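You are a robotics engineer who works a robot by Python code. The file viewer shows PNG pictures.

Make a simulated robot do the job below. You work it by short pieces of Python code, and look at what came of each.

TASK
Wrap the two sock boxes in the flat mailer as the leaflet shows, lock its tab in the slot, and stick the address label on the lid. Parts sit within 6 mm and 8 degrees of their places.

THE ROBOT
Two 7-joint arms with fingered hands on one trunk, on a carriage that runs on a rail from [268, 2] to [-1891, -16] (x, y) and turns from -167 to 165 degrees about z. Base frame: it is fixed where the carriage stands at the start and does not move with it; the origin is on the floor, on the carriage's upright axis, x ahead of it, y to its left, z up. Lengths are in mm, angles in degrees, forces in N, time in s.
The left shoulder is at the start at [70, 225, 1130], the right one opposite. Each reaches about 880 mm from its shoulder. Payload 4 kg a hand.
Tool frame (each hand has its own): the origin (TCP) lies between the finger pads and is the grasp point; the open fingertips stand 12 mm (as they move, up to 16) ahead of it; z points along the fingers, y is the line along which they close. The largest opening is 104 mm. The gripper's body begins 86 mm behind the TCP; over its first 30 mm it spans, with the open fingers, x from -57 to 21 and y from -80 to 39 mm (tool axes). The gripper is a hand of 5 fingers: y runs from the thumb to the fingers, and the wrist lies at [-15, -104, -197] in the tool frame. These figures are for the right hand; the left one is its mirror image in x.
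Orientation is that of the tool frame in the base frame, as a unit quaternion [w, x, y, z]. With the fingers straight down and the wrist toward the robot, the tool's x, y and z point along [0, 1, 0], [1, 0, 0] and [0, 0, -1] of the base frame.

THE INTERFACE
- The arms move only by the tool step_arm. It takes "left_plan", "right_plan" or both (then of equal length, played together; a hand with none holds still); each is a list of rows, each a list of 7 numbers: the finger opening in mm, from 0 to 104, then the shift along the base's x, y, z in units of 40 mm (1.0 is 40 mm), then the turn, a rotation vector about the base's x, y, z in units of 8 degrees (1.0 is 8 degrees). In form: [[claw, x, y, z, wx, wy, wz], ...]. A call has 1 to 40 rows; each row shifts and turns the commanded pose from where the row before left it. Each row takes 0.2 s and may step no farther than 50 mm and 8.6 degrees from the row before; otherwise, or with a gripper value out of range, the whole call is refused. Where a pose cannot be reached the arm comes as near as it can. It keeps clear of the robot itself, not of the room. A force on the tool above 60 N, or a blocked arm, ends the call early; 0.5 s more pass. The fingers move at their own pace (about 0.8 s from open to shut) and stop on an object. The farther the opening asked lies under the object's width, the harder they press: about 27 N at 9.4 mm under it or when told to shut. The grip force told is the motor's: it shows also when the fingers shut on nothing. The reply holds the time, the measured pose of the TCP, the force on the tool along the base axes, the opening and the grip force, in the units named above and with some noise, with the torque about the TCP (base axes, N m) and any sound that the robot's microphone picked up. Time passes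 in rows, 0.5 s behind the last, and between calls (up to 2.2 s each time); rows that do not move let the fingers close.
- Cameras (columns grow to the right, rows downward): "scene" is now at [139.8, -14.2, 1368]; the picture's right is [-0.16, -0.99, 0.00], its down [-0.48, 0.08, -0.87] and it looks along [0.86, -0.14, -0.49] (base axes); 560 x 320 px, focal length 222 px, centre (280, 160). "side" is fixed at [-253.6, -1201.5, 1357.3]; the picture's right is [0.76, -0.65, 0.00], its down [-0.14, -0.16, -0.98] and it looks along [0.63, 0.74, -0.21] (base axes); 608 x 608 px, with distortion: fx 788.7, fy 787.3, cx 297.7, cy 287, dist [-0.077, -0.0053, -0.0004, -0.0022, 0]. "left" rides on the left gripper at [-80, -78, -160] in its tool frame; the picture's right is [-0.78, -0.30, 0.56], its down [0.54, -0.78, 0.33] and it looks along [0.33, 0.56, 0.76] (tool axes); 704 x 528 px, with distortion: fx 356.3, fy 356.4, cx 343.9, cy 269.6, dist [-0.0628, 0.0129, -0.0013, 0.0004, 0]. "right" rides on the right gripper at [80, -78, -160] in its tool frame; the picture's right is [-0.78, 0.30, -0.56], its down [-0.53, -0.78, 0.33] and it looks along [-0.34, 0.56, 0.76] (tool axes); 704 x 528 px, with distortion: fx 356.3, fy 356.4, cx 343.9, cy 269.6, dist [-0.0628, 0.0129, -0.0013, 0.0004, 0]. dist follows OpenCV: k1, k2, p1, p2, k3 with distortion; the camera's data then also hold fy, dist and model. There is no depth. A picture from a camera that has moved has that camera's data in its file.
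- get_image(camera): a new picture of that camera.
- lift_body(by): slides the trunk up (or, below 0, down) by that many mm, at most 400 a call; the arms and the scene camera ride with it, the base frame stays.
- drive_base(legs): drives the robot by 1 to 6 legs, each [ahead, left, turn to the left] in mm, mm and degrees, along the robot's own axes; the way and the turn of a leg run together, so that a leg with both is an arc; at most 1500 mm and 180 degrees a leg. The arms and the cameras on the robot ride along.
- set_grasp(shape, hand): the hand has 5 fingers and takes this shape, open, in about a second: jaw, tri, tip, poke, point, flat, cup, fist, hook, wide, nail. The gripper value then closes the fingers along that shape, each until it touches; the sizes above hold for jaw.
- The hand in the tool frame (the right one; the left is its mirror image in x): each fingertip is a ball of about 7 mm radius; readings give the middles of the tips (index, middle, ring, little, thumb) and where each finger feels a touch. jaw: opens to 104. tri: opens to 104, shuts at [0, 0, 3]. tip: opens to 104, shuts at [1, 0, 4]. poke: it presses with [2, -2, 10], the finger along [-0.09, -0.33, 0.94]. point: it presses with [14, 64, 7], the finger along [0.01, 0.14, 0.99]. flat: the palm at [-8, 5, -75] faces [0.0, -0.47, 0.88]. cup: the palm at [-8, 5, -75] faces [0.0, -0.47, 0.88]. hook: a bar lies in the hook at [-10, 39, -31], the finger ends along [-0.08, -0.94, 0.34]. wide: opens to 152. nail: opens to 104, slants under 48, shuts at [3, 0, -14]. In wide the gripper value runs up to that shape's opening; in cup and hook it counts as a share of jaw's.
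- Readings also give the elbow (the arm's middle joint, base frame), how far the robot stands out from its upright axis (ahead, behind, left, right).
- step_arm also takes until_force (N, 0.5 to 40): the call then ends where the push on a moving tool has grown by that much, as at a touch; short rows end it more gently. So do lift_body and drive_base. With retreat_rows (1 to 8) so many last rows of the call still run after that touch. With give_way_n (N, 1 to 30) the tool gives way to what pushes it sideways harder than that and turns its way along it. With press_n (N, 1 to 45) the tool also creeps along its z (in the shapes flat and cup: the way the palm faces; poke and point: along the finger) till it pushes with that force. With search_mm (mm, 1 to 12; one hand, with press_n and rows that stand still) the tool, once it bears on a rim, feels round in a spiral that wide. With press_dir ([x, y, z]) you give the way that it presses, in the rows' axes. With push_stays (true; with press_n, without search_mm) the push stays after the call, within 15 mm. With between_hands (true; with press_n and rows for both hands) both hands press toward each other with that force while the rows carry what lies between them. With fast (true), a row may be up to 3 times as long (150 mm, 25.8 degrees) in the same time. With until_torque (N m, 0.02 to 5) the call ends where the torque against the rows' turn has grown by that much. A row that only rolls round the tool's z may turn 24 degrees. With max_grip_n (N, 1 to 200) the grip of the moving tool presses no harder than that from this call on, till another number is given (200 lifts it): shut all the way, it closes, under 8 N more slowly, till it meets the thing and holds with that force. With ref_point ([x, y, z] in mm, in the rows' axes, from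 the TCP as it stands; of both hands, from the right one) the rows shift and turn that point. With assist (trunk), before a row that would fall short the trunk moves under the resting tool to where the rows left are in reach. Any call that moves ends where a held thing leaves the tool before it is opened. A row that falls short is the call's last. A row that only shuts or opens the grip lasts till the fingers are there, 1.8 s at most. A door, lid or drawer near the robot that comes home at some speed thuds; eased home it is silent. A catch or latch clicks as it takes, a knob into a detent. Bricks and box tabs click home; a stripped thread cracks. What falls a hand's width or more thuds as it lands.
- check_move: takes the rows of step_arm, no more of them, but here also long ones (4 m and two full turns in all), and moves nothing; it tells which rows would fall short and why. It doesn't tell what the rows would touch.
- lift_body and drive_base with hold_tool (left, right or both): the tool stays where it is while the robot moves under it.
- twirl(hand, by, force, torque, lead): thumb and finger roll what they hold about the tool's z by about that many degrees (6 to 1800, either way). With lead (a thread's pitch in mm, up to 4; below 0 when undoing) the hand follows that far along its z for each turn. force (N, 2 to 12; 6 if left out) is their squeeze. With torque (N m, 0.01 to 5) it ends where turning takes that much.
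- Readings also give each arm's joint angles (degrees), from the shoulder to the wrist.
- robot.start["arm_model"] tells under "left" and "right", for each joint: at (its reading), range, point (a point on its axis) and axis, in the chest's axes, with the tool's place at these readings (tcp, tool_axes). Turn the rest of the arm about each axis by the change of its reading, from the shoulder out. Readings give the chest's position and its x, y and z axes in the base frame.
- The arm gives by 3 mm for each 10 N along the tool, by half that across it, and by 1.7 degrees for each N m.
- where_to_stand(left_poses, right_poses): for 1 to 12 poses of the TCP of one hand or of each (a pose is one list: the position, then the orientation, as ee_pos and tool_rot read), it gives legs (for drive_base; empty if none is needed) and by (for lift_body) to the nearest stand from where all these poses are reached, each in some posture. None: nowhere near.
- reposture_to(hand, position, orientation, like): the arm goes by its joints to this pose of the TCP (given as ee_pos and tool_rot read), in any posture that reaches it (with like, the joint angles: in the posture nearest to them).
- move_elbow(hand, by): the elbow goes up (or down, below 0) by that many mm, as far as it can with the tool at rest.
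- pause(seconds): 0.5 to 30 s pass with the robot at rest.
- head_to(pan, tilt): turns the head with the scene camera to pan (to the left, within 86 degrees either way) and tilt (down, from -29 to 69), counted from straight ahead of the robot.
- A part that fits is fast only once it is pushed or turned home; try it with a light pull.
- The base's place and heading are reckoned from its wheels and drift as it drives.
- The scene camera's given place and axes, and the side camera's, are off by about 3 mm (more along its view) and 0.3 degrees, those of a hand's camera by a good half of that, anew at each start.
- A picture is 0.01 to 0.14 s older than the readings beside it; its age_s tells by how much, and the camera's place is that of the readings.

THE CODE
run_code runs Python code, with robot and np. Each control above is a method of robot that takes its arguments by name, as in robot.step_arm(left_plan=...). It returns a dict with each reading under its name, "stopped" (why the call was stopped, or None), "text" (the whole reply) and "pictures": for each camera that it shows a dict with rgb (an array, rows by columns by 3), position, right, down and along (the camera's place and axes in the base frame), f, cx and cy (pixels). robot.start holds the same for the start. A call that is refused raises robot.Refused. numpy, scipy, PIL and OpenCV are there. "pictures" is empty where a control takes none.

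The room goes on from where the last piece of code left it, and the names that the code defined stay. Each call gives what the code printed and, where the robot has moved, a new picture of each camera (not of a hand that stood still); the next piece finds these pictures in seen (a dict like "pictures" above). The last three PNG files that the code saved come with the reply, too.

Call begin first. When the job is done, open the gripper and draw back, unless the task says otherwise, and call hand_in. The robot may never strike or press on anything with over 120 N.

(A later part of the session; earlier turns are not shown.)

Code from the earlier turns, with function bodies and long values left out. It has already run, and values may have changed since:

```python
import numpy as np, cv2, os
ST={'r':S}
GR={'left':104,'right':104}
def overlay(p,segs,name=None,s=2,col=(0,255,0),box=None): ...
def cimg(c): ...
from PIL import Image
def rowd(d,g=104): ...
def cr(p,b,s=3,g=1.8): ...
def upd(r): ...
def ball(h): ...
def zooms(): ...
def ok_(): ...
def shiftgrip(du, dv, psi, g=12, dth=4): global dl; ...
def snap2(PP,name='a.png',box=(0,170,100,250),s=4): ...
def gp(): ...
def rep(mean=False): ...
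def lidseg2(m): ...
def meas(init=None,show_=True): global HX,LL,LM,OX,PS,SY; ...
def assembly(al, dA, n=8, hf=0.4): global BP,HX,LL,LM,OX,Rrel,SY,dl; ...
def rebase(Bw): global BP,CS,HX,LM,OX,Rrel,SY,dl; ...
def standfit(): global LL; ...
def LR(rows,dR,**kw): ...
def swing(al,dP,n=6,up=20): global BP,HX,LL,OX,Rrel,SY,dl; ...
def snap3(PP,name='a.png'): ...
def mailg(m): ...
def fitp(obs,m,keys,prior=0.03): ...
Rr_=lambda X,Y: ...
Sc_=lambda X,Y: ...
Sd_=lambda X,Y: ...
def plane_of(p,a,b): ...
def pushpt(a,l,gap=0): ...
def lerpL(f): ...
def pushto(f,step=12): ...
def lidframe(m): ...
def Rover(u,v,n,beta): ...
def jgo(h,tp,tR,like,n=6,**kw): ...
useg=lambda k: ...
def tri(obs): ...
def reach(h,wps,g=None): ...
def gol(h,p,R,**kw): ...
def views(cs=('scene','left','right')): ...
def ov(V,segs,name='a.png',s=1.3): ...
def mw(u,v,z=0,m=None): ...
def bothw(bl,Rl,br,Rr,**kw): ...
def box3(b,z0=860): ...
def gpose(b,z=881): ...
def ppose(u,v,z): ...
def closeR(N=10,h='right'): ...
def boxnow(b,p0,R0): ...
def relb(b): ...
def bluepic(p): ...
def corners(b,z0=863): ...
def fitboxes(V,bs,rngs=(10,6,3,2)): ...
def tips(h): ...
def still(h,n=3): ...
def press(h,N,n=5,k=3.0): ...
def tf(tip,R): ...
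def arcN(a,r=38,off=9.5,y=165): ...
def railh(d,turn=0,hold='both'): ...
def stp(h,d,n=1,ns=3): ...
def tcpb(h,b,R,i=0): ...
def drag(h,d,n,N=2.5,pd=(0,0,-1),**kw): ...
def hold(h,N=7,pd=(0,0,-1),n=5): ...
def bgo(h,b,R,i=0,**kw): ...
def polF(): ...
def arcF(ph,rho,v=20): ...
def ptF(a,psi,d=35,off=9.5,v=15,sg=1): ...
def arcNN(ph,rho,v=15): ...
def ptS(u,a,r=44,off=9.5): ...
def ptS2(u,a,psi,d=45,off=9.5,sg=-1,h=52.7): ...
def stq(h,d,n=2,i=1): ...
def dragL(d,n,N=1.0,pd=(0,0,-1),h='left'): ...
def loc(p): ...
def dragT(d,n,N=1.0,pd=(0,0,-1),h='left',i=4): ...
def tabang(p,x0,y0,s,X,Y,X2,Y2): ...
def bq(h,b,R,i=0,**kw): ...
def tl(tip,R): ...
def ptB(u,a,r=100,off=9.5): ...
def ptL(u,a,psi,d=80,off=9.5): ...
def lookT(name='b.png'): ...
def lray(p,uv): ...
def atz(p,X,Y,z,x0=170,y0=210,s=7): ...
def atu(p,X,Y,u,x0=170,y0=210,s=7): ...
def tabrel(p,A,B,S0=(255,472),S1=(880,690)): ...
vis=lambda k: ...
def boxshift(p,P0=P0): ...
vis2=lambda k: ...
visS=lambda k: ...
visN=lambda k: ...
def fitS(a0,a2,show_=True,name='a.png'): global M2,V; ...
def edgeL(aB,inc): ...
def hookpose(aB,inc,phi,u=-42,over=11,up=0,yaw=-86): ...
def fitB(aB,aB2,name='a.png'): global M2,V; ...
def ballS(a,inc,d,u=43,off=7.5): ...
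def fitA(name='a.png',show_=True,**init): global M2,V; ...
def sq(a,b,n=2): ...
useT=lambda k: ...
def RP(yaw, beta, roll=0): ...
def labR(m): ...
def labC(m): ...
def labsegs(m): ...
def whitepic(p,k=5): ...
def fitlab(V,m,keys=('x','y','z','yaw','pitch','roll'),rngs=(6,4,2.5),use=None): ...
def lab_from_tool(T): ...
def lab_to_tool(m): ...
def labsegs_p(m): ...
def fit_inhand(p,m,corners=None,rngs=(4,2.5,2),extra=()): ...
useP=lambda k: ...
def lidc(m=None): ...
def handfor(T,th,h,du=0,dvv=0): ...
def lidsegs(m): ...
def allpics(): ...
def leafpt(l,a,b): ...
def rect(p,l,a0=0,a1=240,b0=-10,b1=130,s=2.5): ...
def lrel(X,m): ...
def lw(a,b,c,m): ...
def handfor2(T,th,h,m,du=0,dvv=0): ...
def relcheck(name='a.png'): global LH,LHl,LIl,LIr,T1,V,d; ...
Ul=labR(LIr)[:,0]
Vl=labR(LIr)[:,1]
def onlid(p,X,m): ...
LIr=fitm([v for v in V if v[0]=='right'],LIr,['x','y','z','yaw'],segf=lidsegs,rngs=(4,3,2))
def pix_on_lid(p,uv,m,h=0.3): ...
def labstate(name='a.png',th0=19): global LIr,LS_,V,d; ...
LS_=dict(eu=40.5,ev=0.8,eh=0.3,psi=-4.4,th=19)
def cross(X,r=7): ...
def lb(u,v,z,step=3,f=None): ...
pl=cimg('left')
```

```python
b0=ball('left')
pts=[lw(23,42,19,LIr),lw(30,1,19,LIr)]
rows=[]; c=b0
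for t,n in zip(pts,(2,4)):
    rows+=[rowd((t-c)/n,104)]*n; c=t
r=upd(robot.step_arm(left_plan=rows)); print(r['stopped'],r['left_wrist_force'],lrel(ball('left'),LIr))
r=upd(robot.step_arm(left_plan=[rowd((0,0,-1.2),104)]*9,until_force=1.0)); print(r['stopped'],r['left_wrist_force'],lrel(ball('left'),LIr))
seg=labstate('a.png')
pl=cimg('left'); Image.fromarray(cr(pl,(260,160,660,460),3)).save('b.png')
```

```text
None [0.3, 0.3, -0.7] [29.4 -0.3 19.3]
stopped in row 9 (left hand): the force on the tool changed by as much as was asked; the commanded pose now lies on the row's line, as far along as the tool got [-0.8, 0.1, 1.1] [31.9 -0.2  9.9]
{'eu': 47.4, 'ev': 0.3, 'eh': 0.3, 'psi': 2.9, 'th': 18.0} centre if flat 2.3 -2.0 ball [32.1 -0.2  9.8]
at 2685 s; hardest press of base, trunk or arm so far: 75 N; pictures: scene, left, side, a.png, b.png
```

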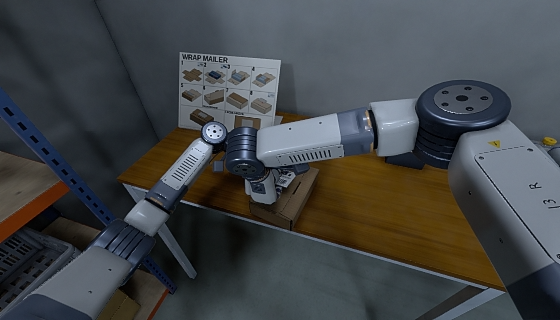

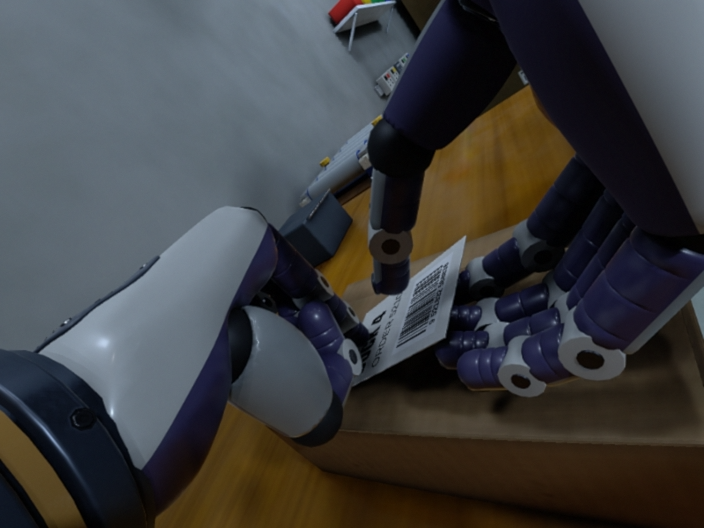

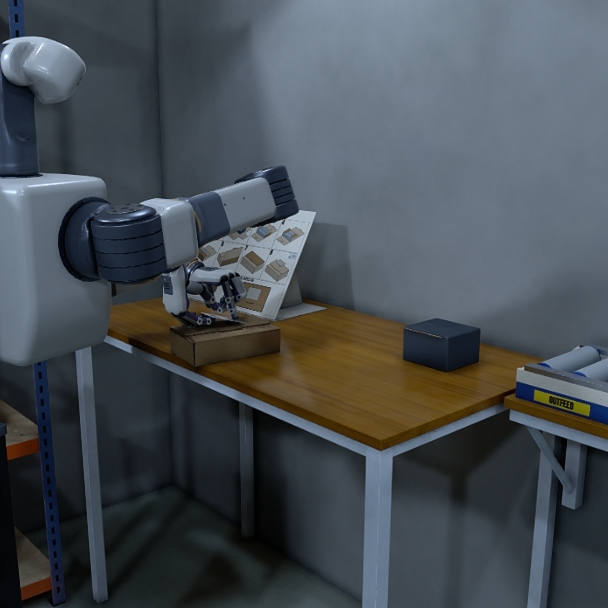

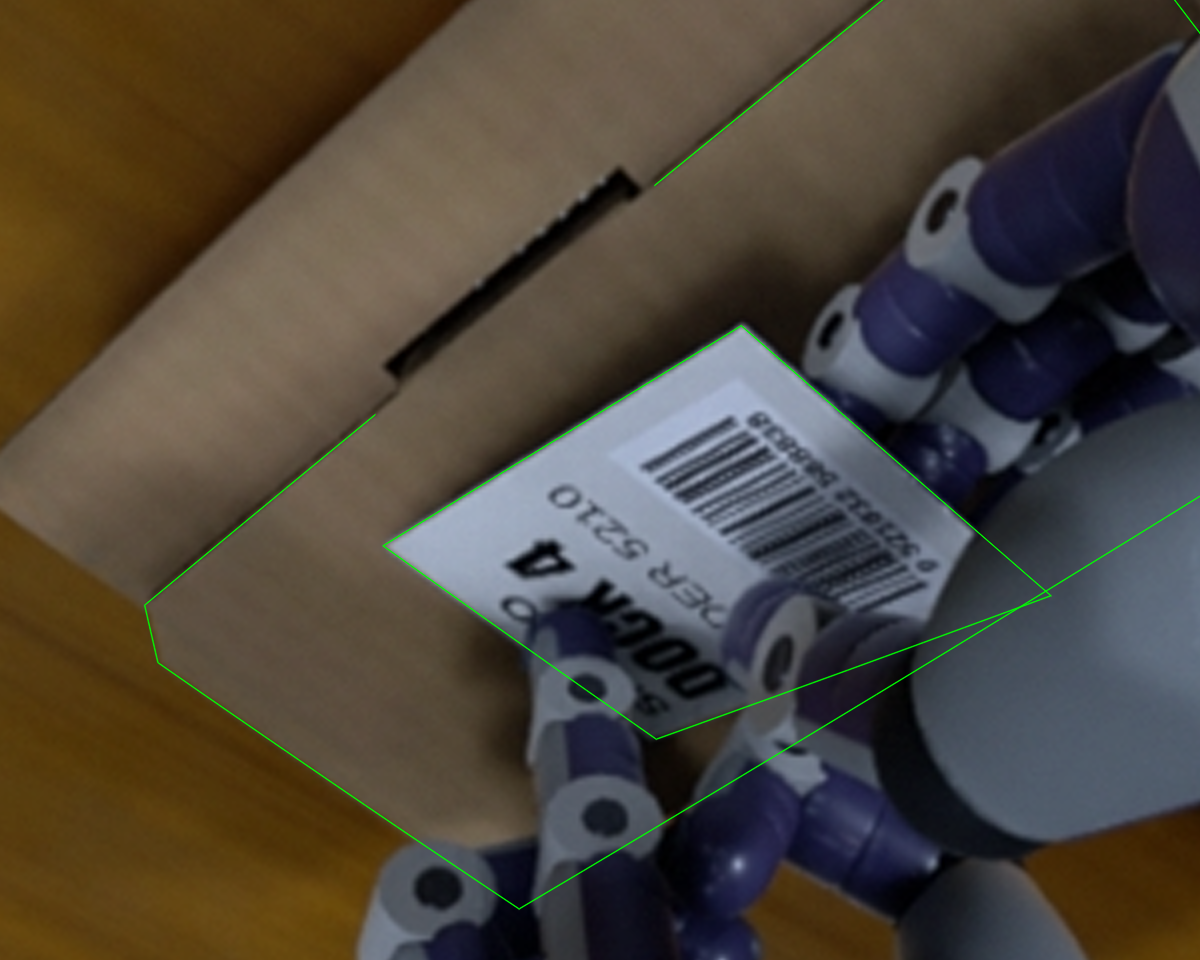

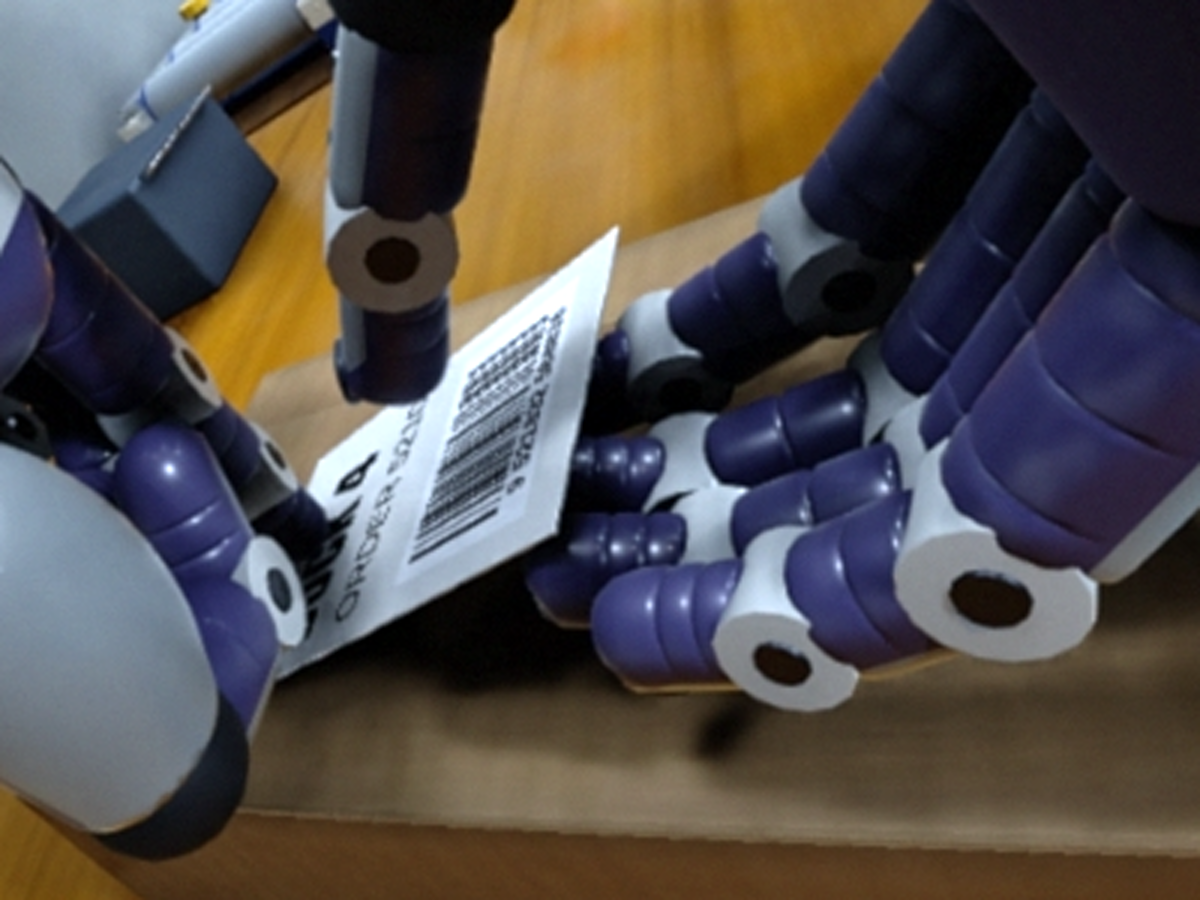

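```python
F=stq('right',Vl*3.0-Ul*2.5+np.array([0,0,0.3]),n=4,i=0)
seg=labstate('a.png')
print([lrel(t,LIr) for t in tips('right')], ST['r']['left_wrist_force'])
```

```text
[-0.06  0.1  -0.42] [-28.4   7.7  76.5] [None, [-10.6, 34.8, -2.4], None, None, None]
{'eu': 47.5, 'ev': 0.3, 'eh': 0.3, 'psi': 2.7, 'th': 17.8} centre if flat 2.4 -1.9 ball [33.2  0.3 10.7]
[array([-28.2,  -6.7,  15.9]), array([-30.7,   9.6,  15.1]), array([-38.3,  25.7,  15.5]), array([-51.5,  38.7,  21.1]), array([-16.2,   1.9,  38.8])] [-0.5, -0.3, 1.2]
at 2687 s; hardest press of base, trunk or arm so far: 75 N; pictures: scene, right, side, a.png
```

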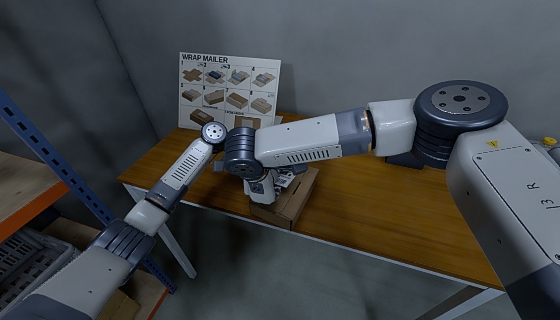

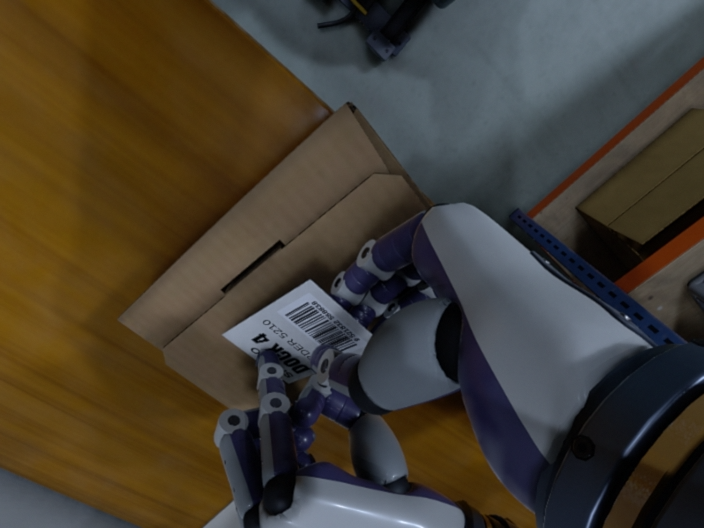

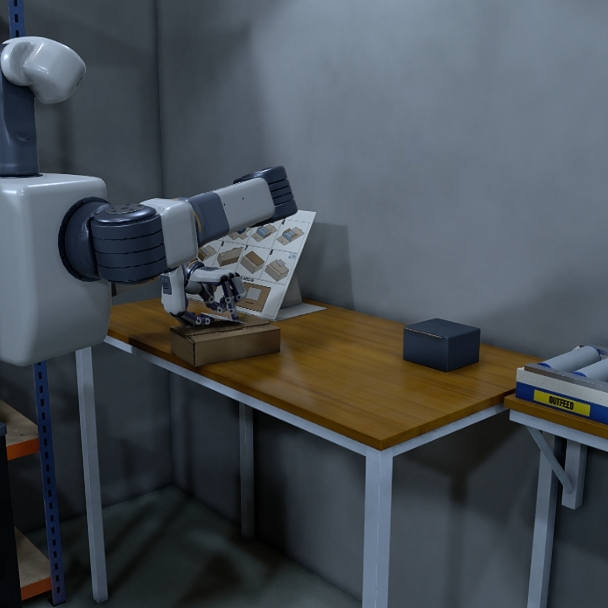

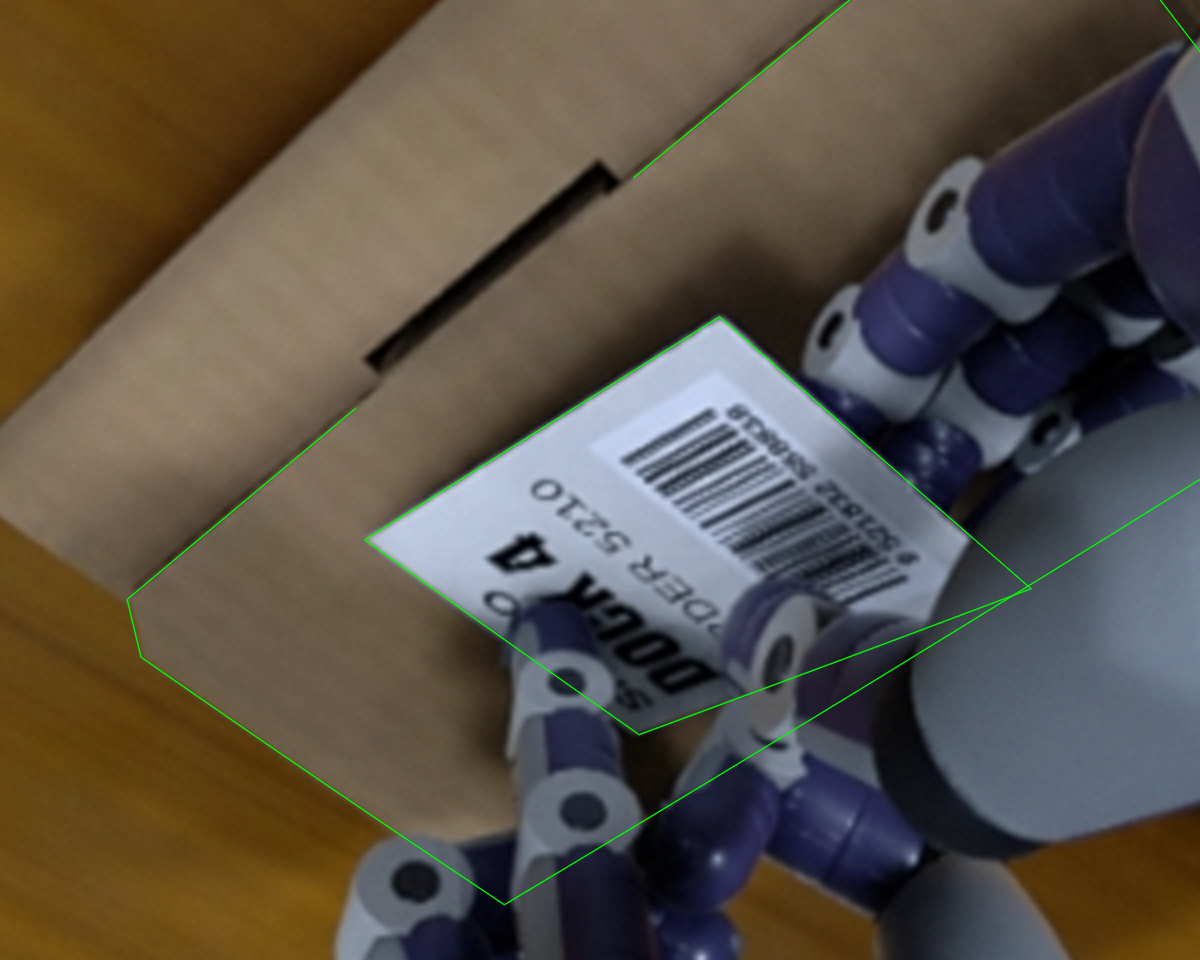

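```python
dl=-Ul*2.8+Vl*1.2; dr=-Ul*2.0+Vl*2.5
n=4
r=upd(robot.step_arm(left_plan=[rowd(dl/n,104)]*n+[rowd((0,0,0),104)]*3,right_plan=[rowd(dr/n,12)]*n+[rowd((0,0,0),12)]*3))
print(r['stopped'],r['left_mean force'],r['right_mean force'])
seg=labstate('a.png')
print([lrel(t,LIr) for t in tips('right')])
```

```text
None [0.17, 0.19, 0.91] [-0.2, -0.1, -0.07]
{'eu': 45.2, 'ev': 0.9, 'eh': 0.3, 'psi': 1.7, 'th': 17.9} centre if flat 0.0 -0.4 ball [31.8 -0.9  9.8]
[array([-28.6,  -4.7,  16.2]), array([-31.1,  11.5,  15.4]), array([-38.8,  27.7,  15.8]), array([-52. ,  40.7,  21.4]), array([-16.7,   3.9,  39.1])]
at 2689 s; hardest press of base, trunk or arm so far: 75 N; pictures: scene, side, a.png
```

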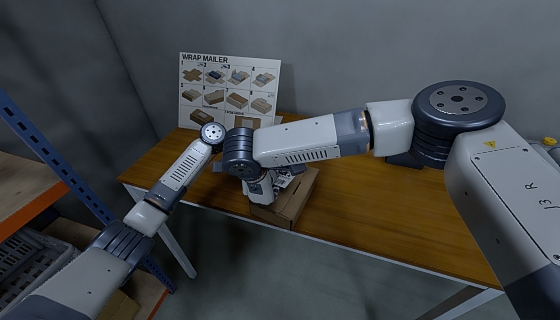

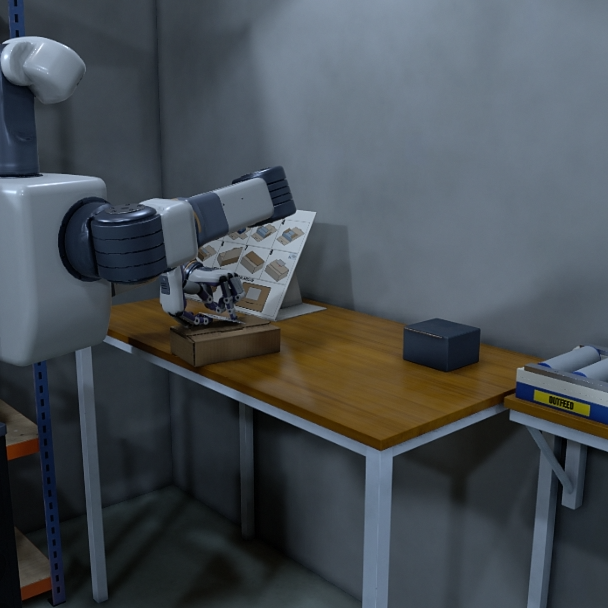

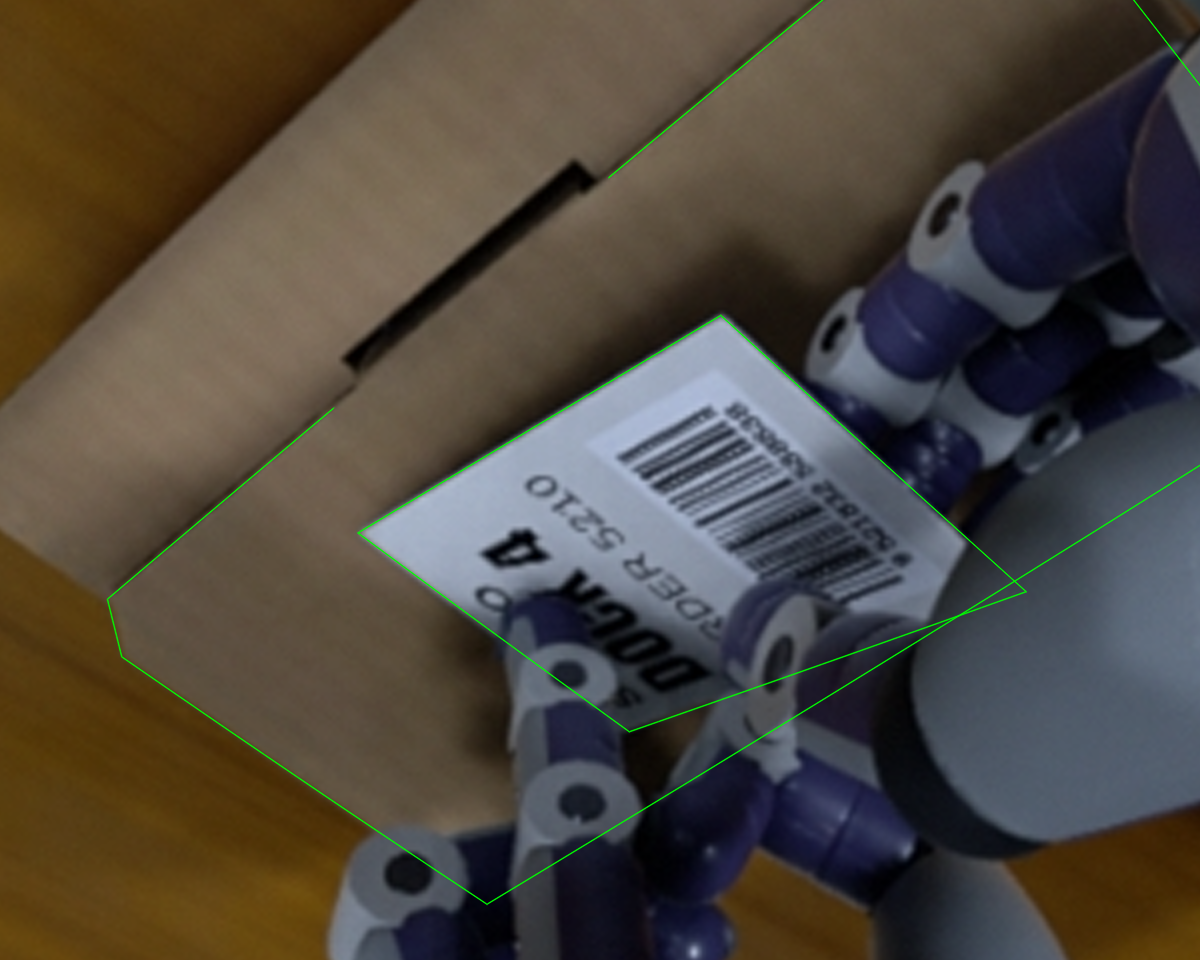

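```python
hold('left',2.0,n=3)
seg=labstate('a.png')
F=stq('right',-Ul*10,n=5,i=0)
LS_['th']-=1.5
seg=labstate('a.png')
print([lrel(t,LIr) for t in tips('right')], ST['r']['left_wrist_force'])
```

```text
hold left None [0.4, -0.2, 1.2] [734.  173.5 930. ]
{'eu': 42.9, 'ev': 3.5, 'eh': 0.3, 'psi': 1.2, 'th': 18.9} centre if flat -2.3 2.6 ball [31.9 -1.9  8.8]
   [-0.01 -0.02 -0.26] [-41.2   9.2  77.3] [[6.1, 7.0, 1.8], None, None, None, None]
{'eu': 41.4, 'ev': 5.1, 'eh': 0.3, 'psi': 0.7, 'th': 16.6} centre if flat -3.8 4.6 ball [30.2 -1.1  5.7]
[array([-40.4,  -6.9,  14.1]), array([-43.5,   9.9,  13.5]), array([-51.1,  26.1,  13.9]), array([-64.3,  39.1,  19.4]), array([-29.1,   2.3,  37.2])] [-0.5, -0.3, 1.6]
at 2693 s; hardest press of base, trunk or arm so far: 75 N; pictures: scene, right, side, a.png
```

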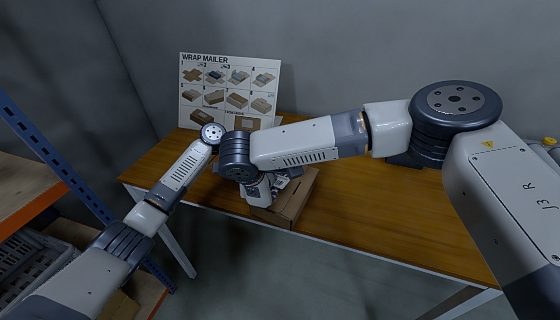

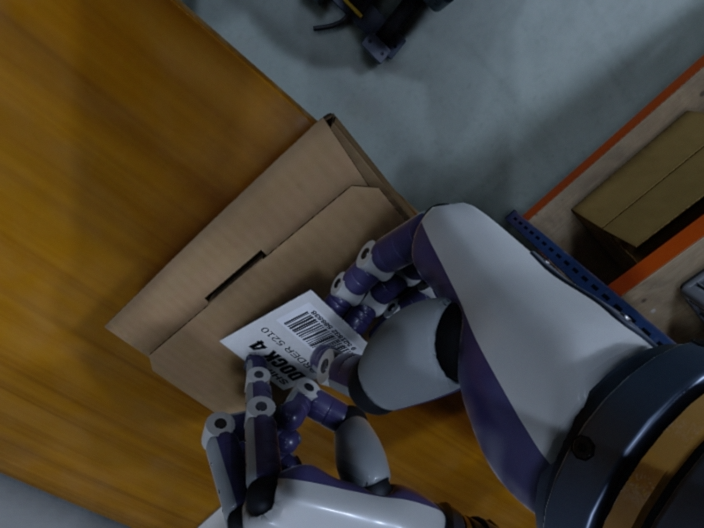

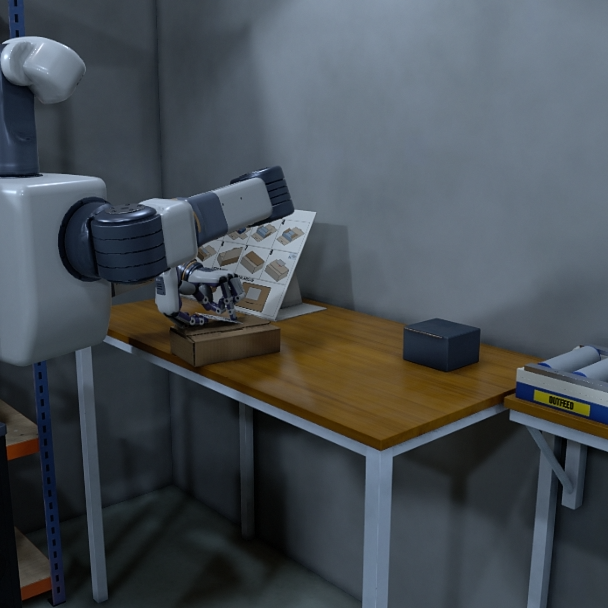

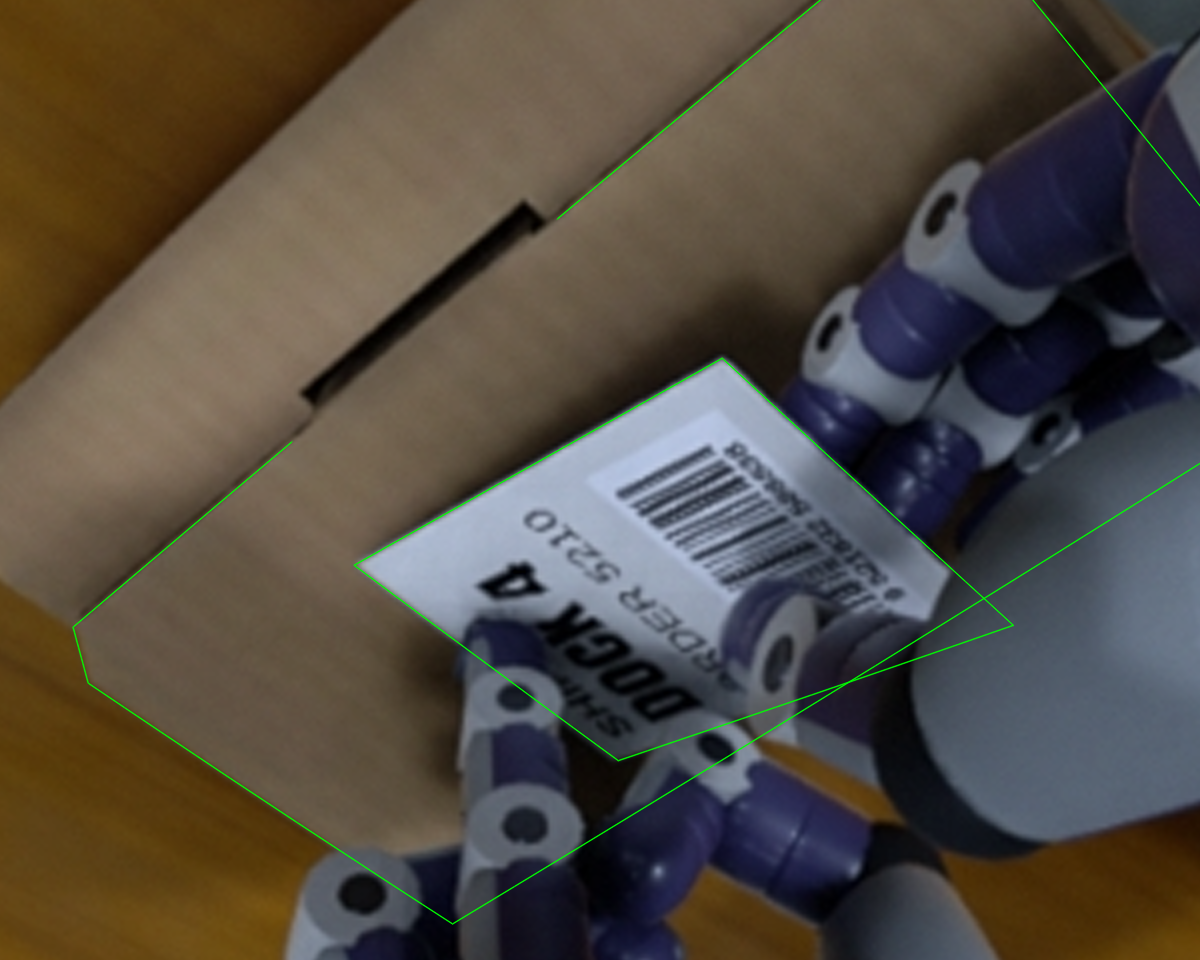

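```python
b=lrel(ball('left'),LIr)
lb(b[0],b[1],19,step=4)
seg=labstate('a.png')
pl=cimg('left')
S=list(lidsegs(LIr).values())+list(seg(LS_,False).values())
Image.fromarray(overlay(pl,S,s=3,box=(280,180,704,520))).save('b.png')
print([lrel(t,LIr) for t in tips('right')])
```

```text
L None [-0.05  0.23 -0.03] [29.2 -2.8 20.3] [[-3.8, -2.2, 7.2], None, None, None, None]
{'eu': 40.5, 'ev': 6.0, 'eh': 0.3, 'psi': 0.8, 'th': 17.1} centre if flat -4.7 5.3 ball [28.9 -2.8 20.5]
[array([-41. ,  -6.6,  13.7]), array([-43.6,   9.8,  13.7]), array([-51.2,  26. ,  14.1]), array([-64.5,  39. ,  19.5]), array([-29.2,   2.2,  37.4])]
at 2695 s; hardest press of base, trunk or arm so far: 75 N; pictures: scene, left, side, a.png, b.png
```

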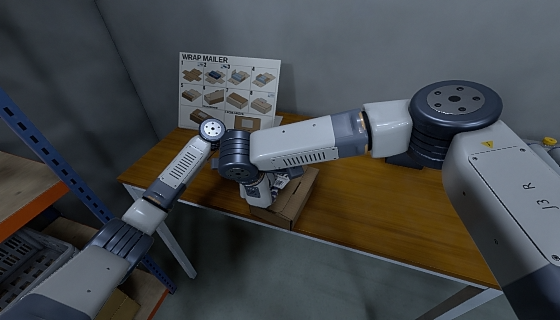

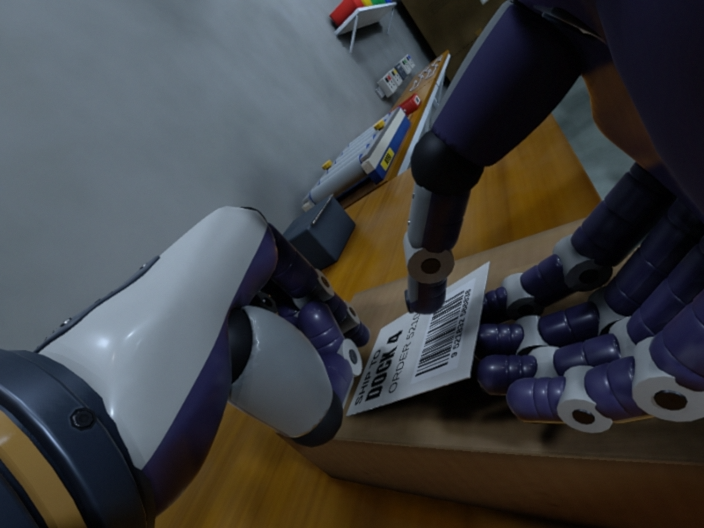

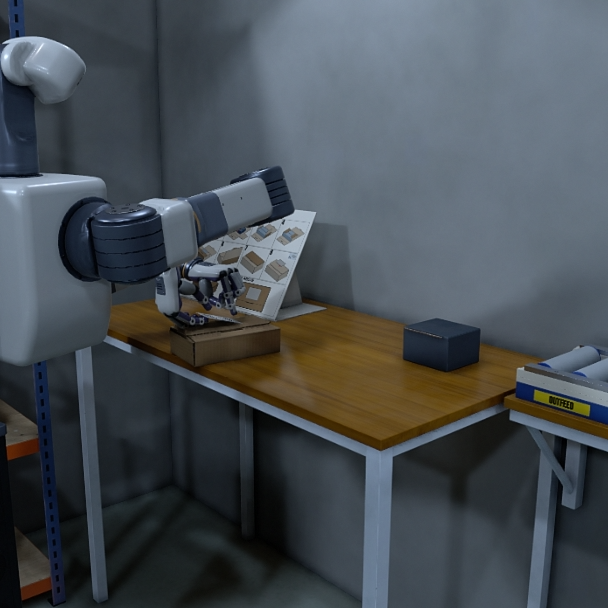

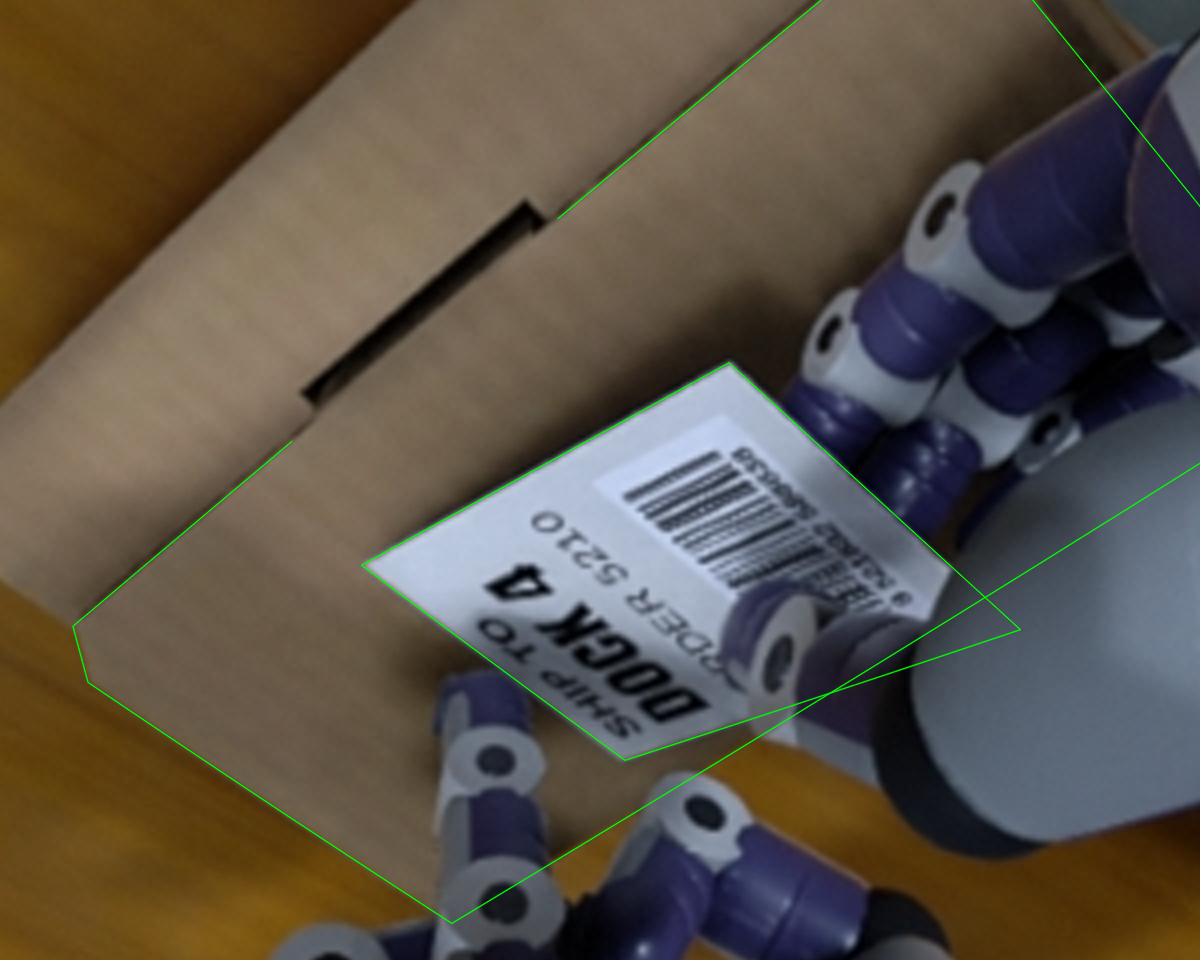

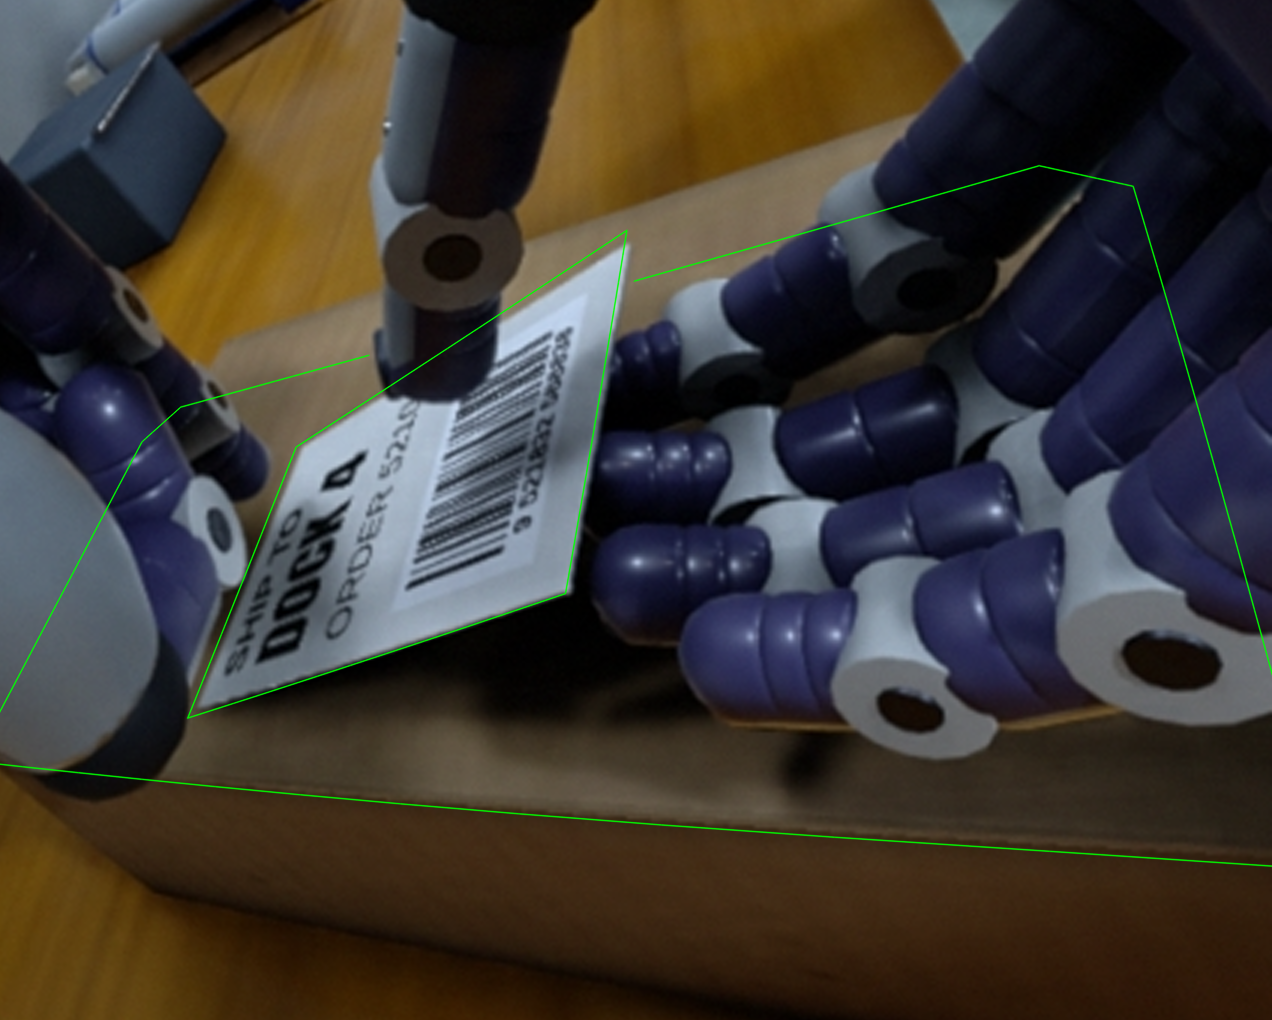

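```python
lb(22,48,24,step=8)
F=stq('right',Ul*5-Vl*3,n=5,i=0)
LS_['eu']+=3
seg=labstate('a.png')
print([lrel(t,LIr) for t in tips('right')])
```

```text
L None [0.16 0.07 0.32] [22.3 48.5 23.3] [[-3.8, -2.2, 7.2], None, None, None, None]
   [-0.03 -0.06  0.21] [-34.8   6.4  77.6] [[6.1, 7.0, 1.8], None, None, None, None]
{'eu': 42.8, 'ev': 6.8, 'eh': 0.3, 'psi': 2.8, 'th': 17.2} centre if flat -2.3 4.6 ball [20.6 49.4 24.1]
[array([-36. ,  -8.9,  15.5]), array([-39.1,   8.4,  15.4]), array([-46.3,  23.6,  15.8]), array([-59.4,  36.7,  21.2]), array([-24.2,  -0.1,  39.1])]
at 2700 s; hardest press of base, trunk or arm so far: 75 N; pictures: scene, right, left, side, a.png
```

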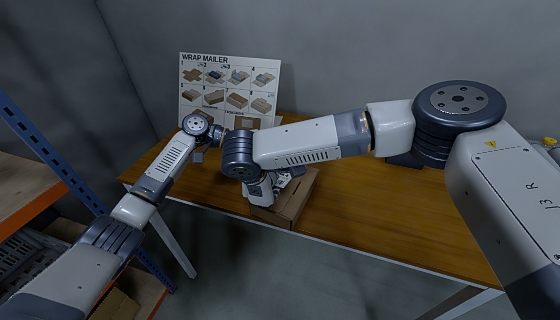

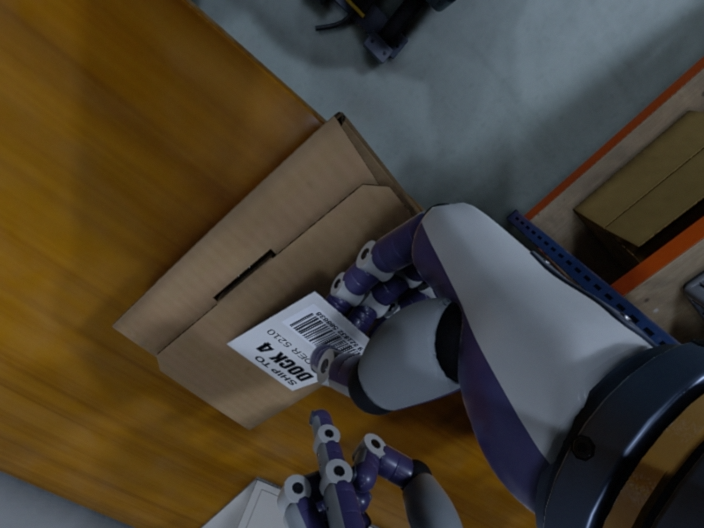

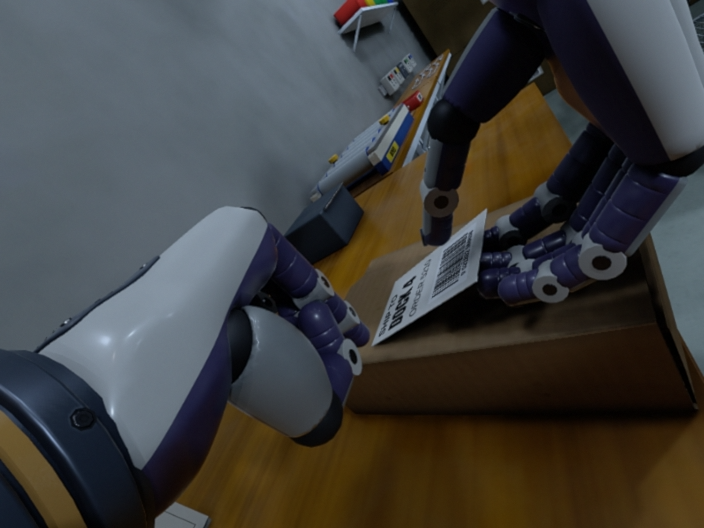

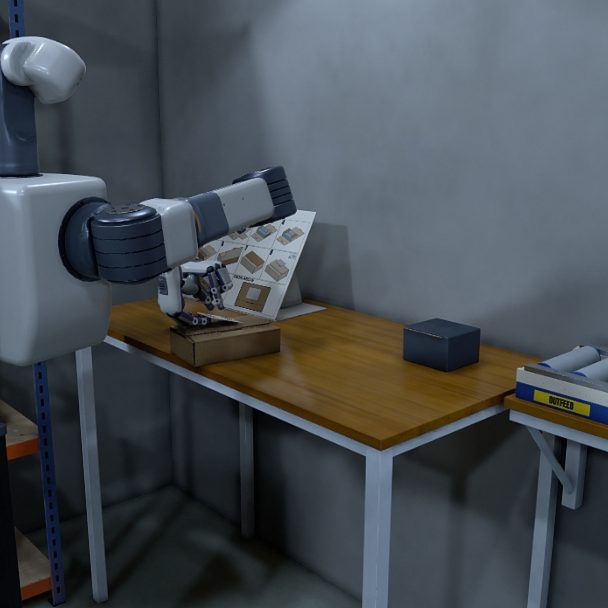

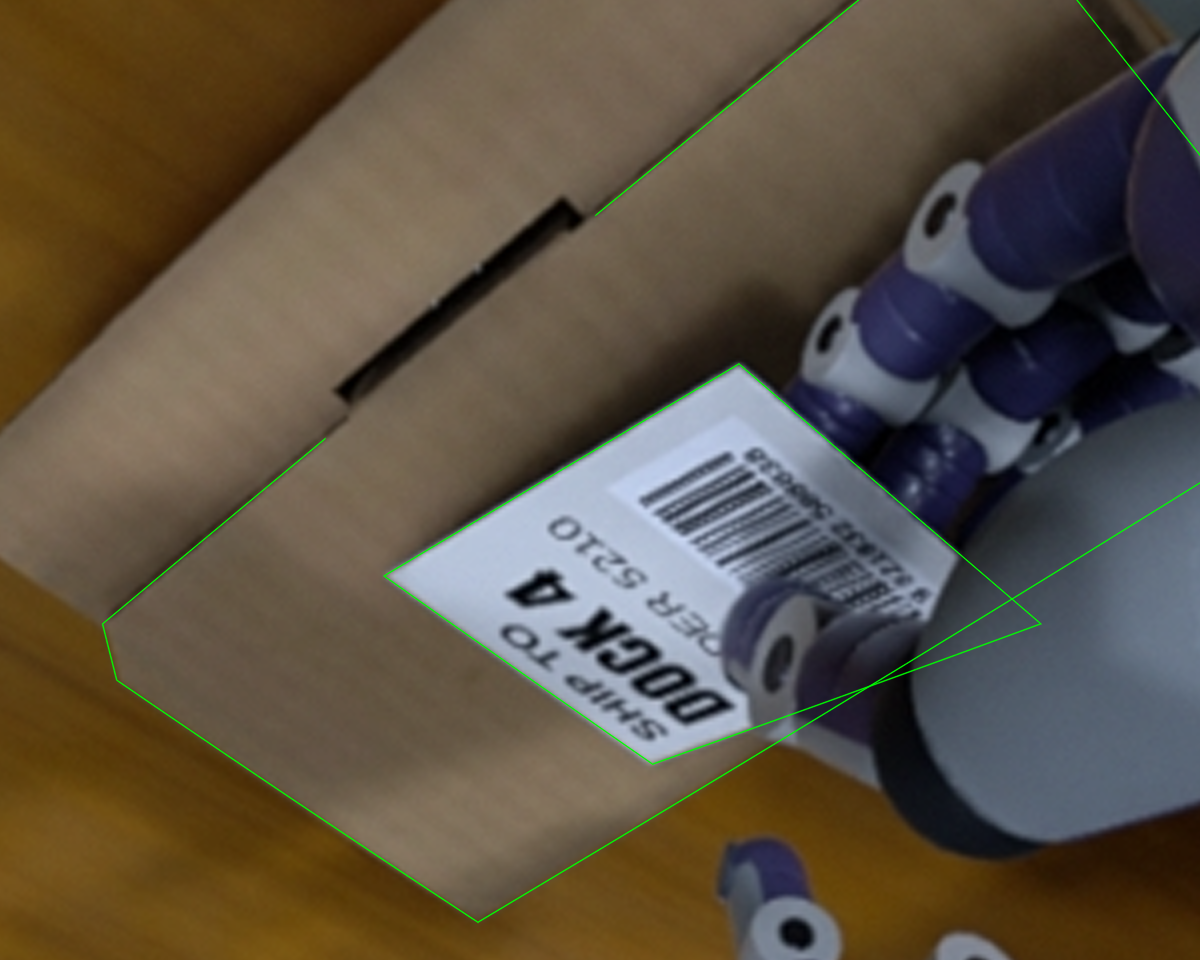

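```python
lb(24,48,9,step=4)
lb(24,41,8,step=1.4)
seg=labstate('a.png')
```

```text
L None [ 0.11 -0.04 -0.1 ] [24.7 46.9  8.3] [[-3.8, -2.2, 7.2], None, None, None, None]
  L None [ 0.27 -0.12  0.04] [23.6 42.5  8.9] [[-3.8, -2.2, 7.2], None, None, None, None]
{'eu': 43.0, 'ev': 7.1, 'eh': 0.3, 'psi': 3.0, 'th': 17.2} centre if flat -2.1 4.8 ball [23.8 42.6  8.8]
at 2704 s; hardest press of base, trunk or arm so far: 75 N; pictures: scene, left, side, a.png
```

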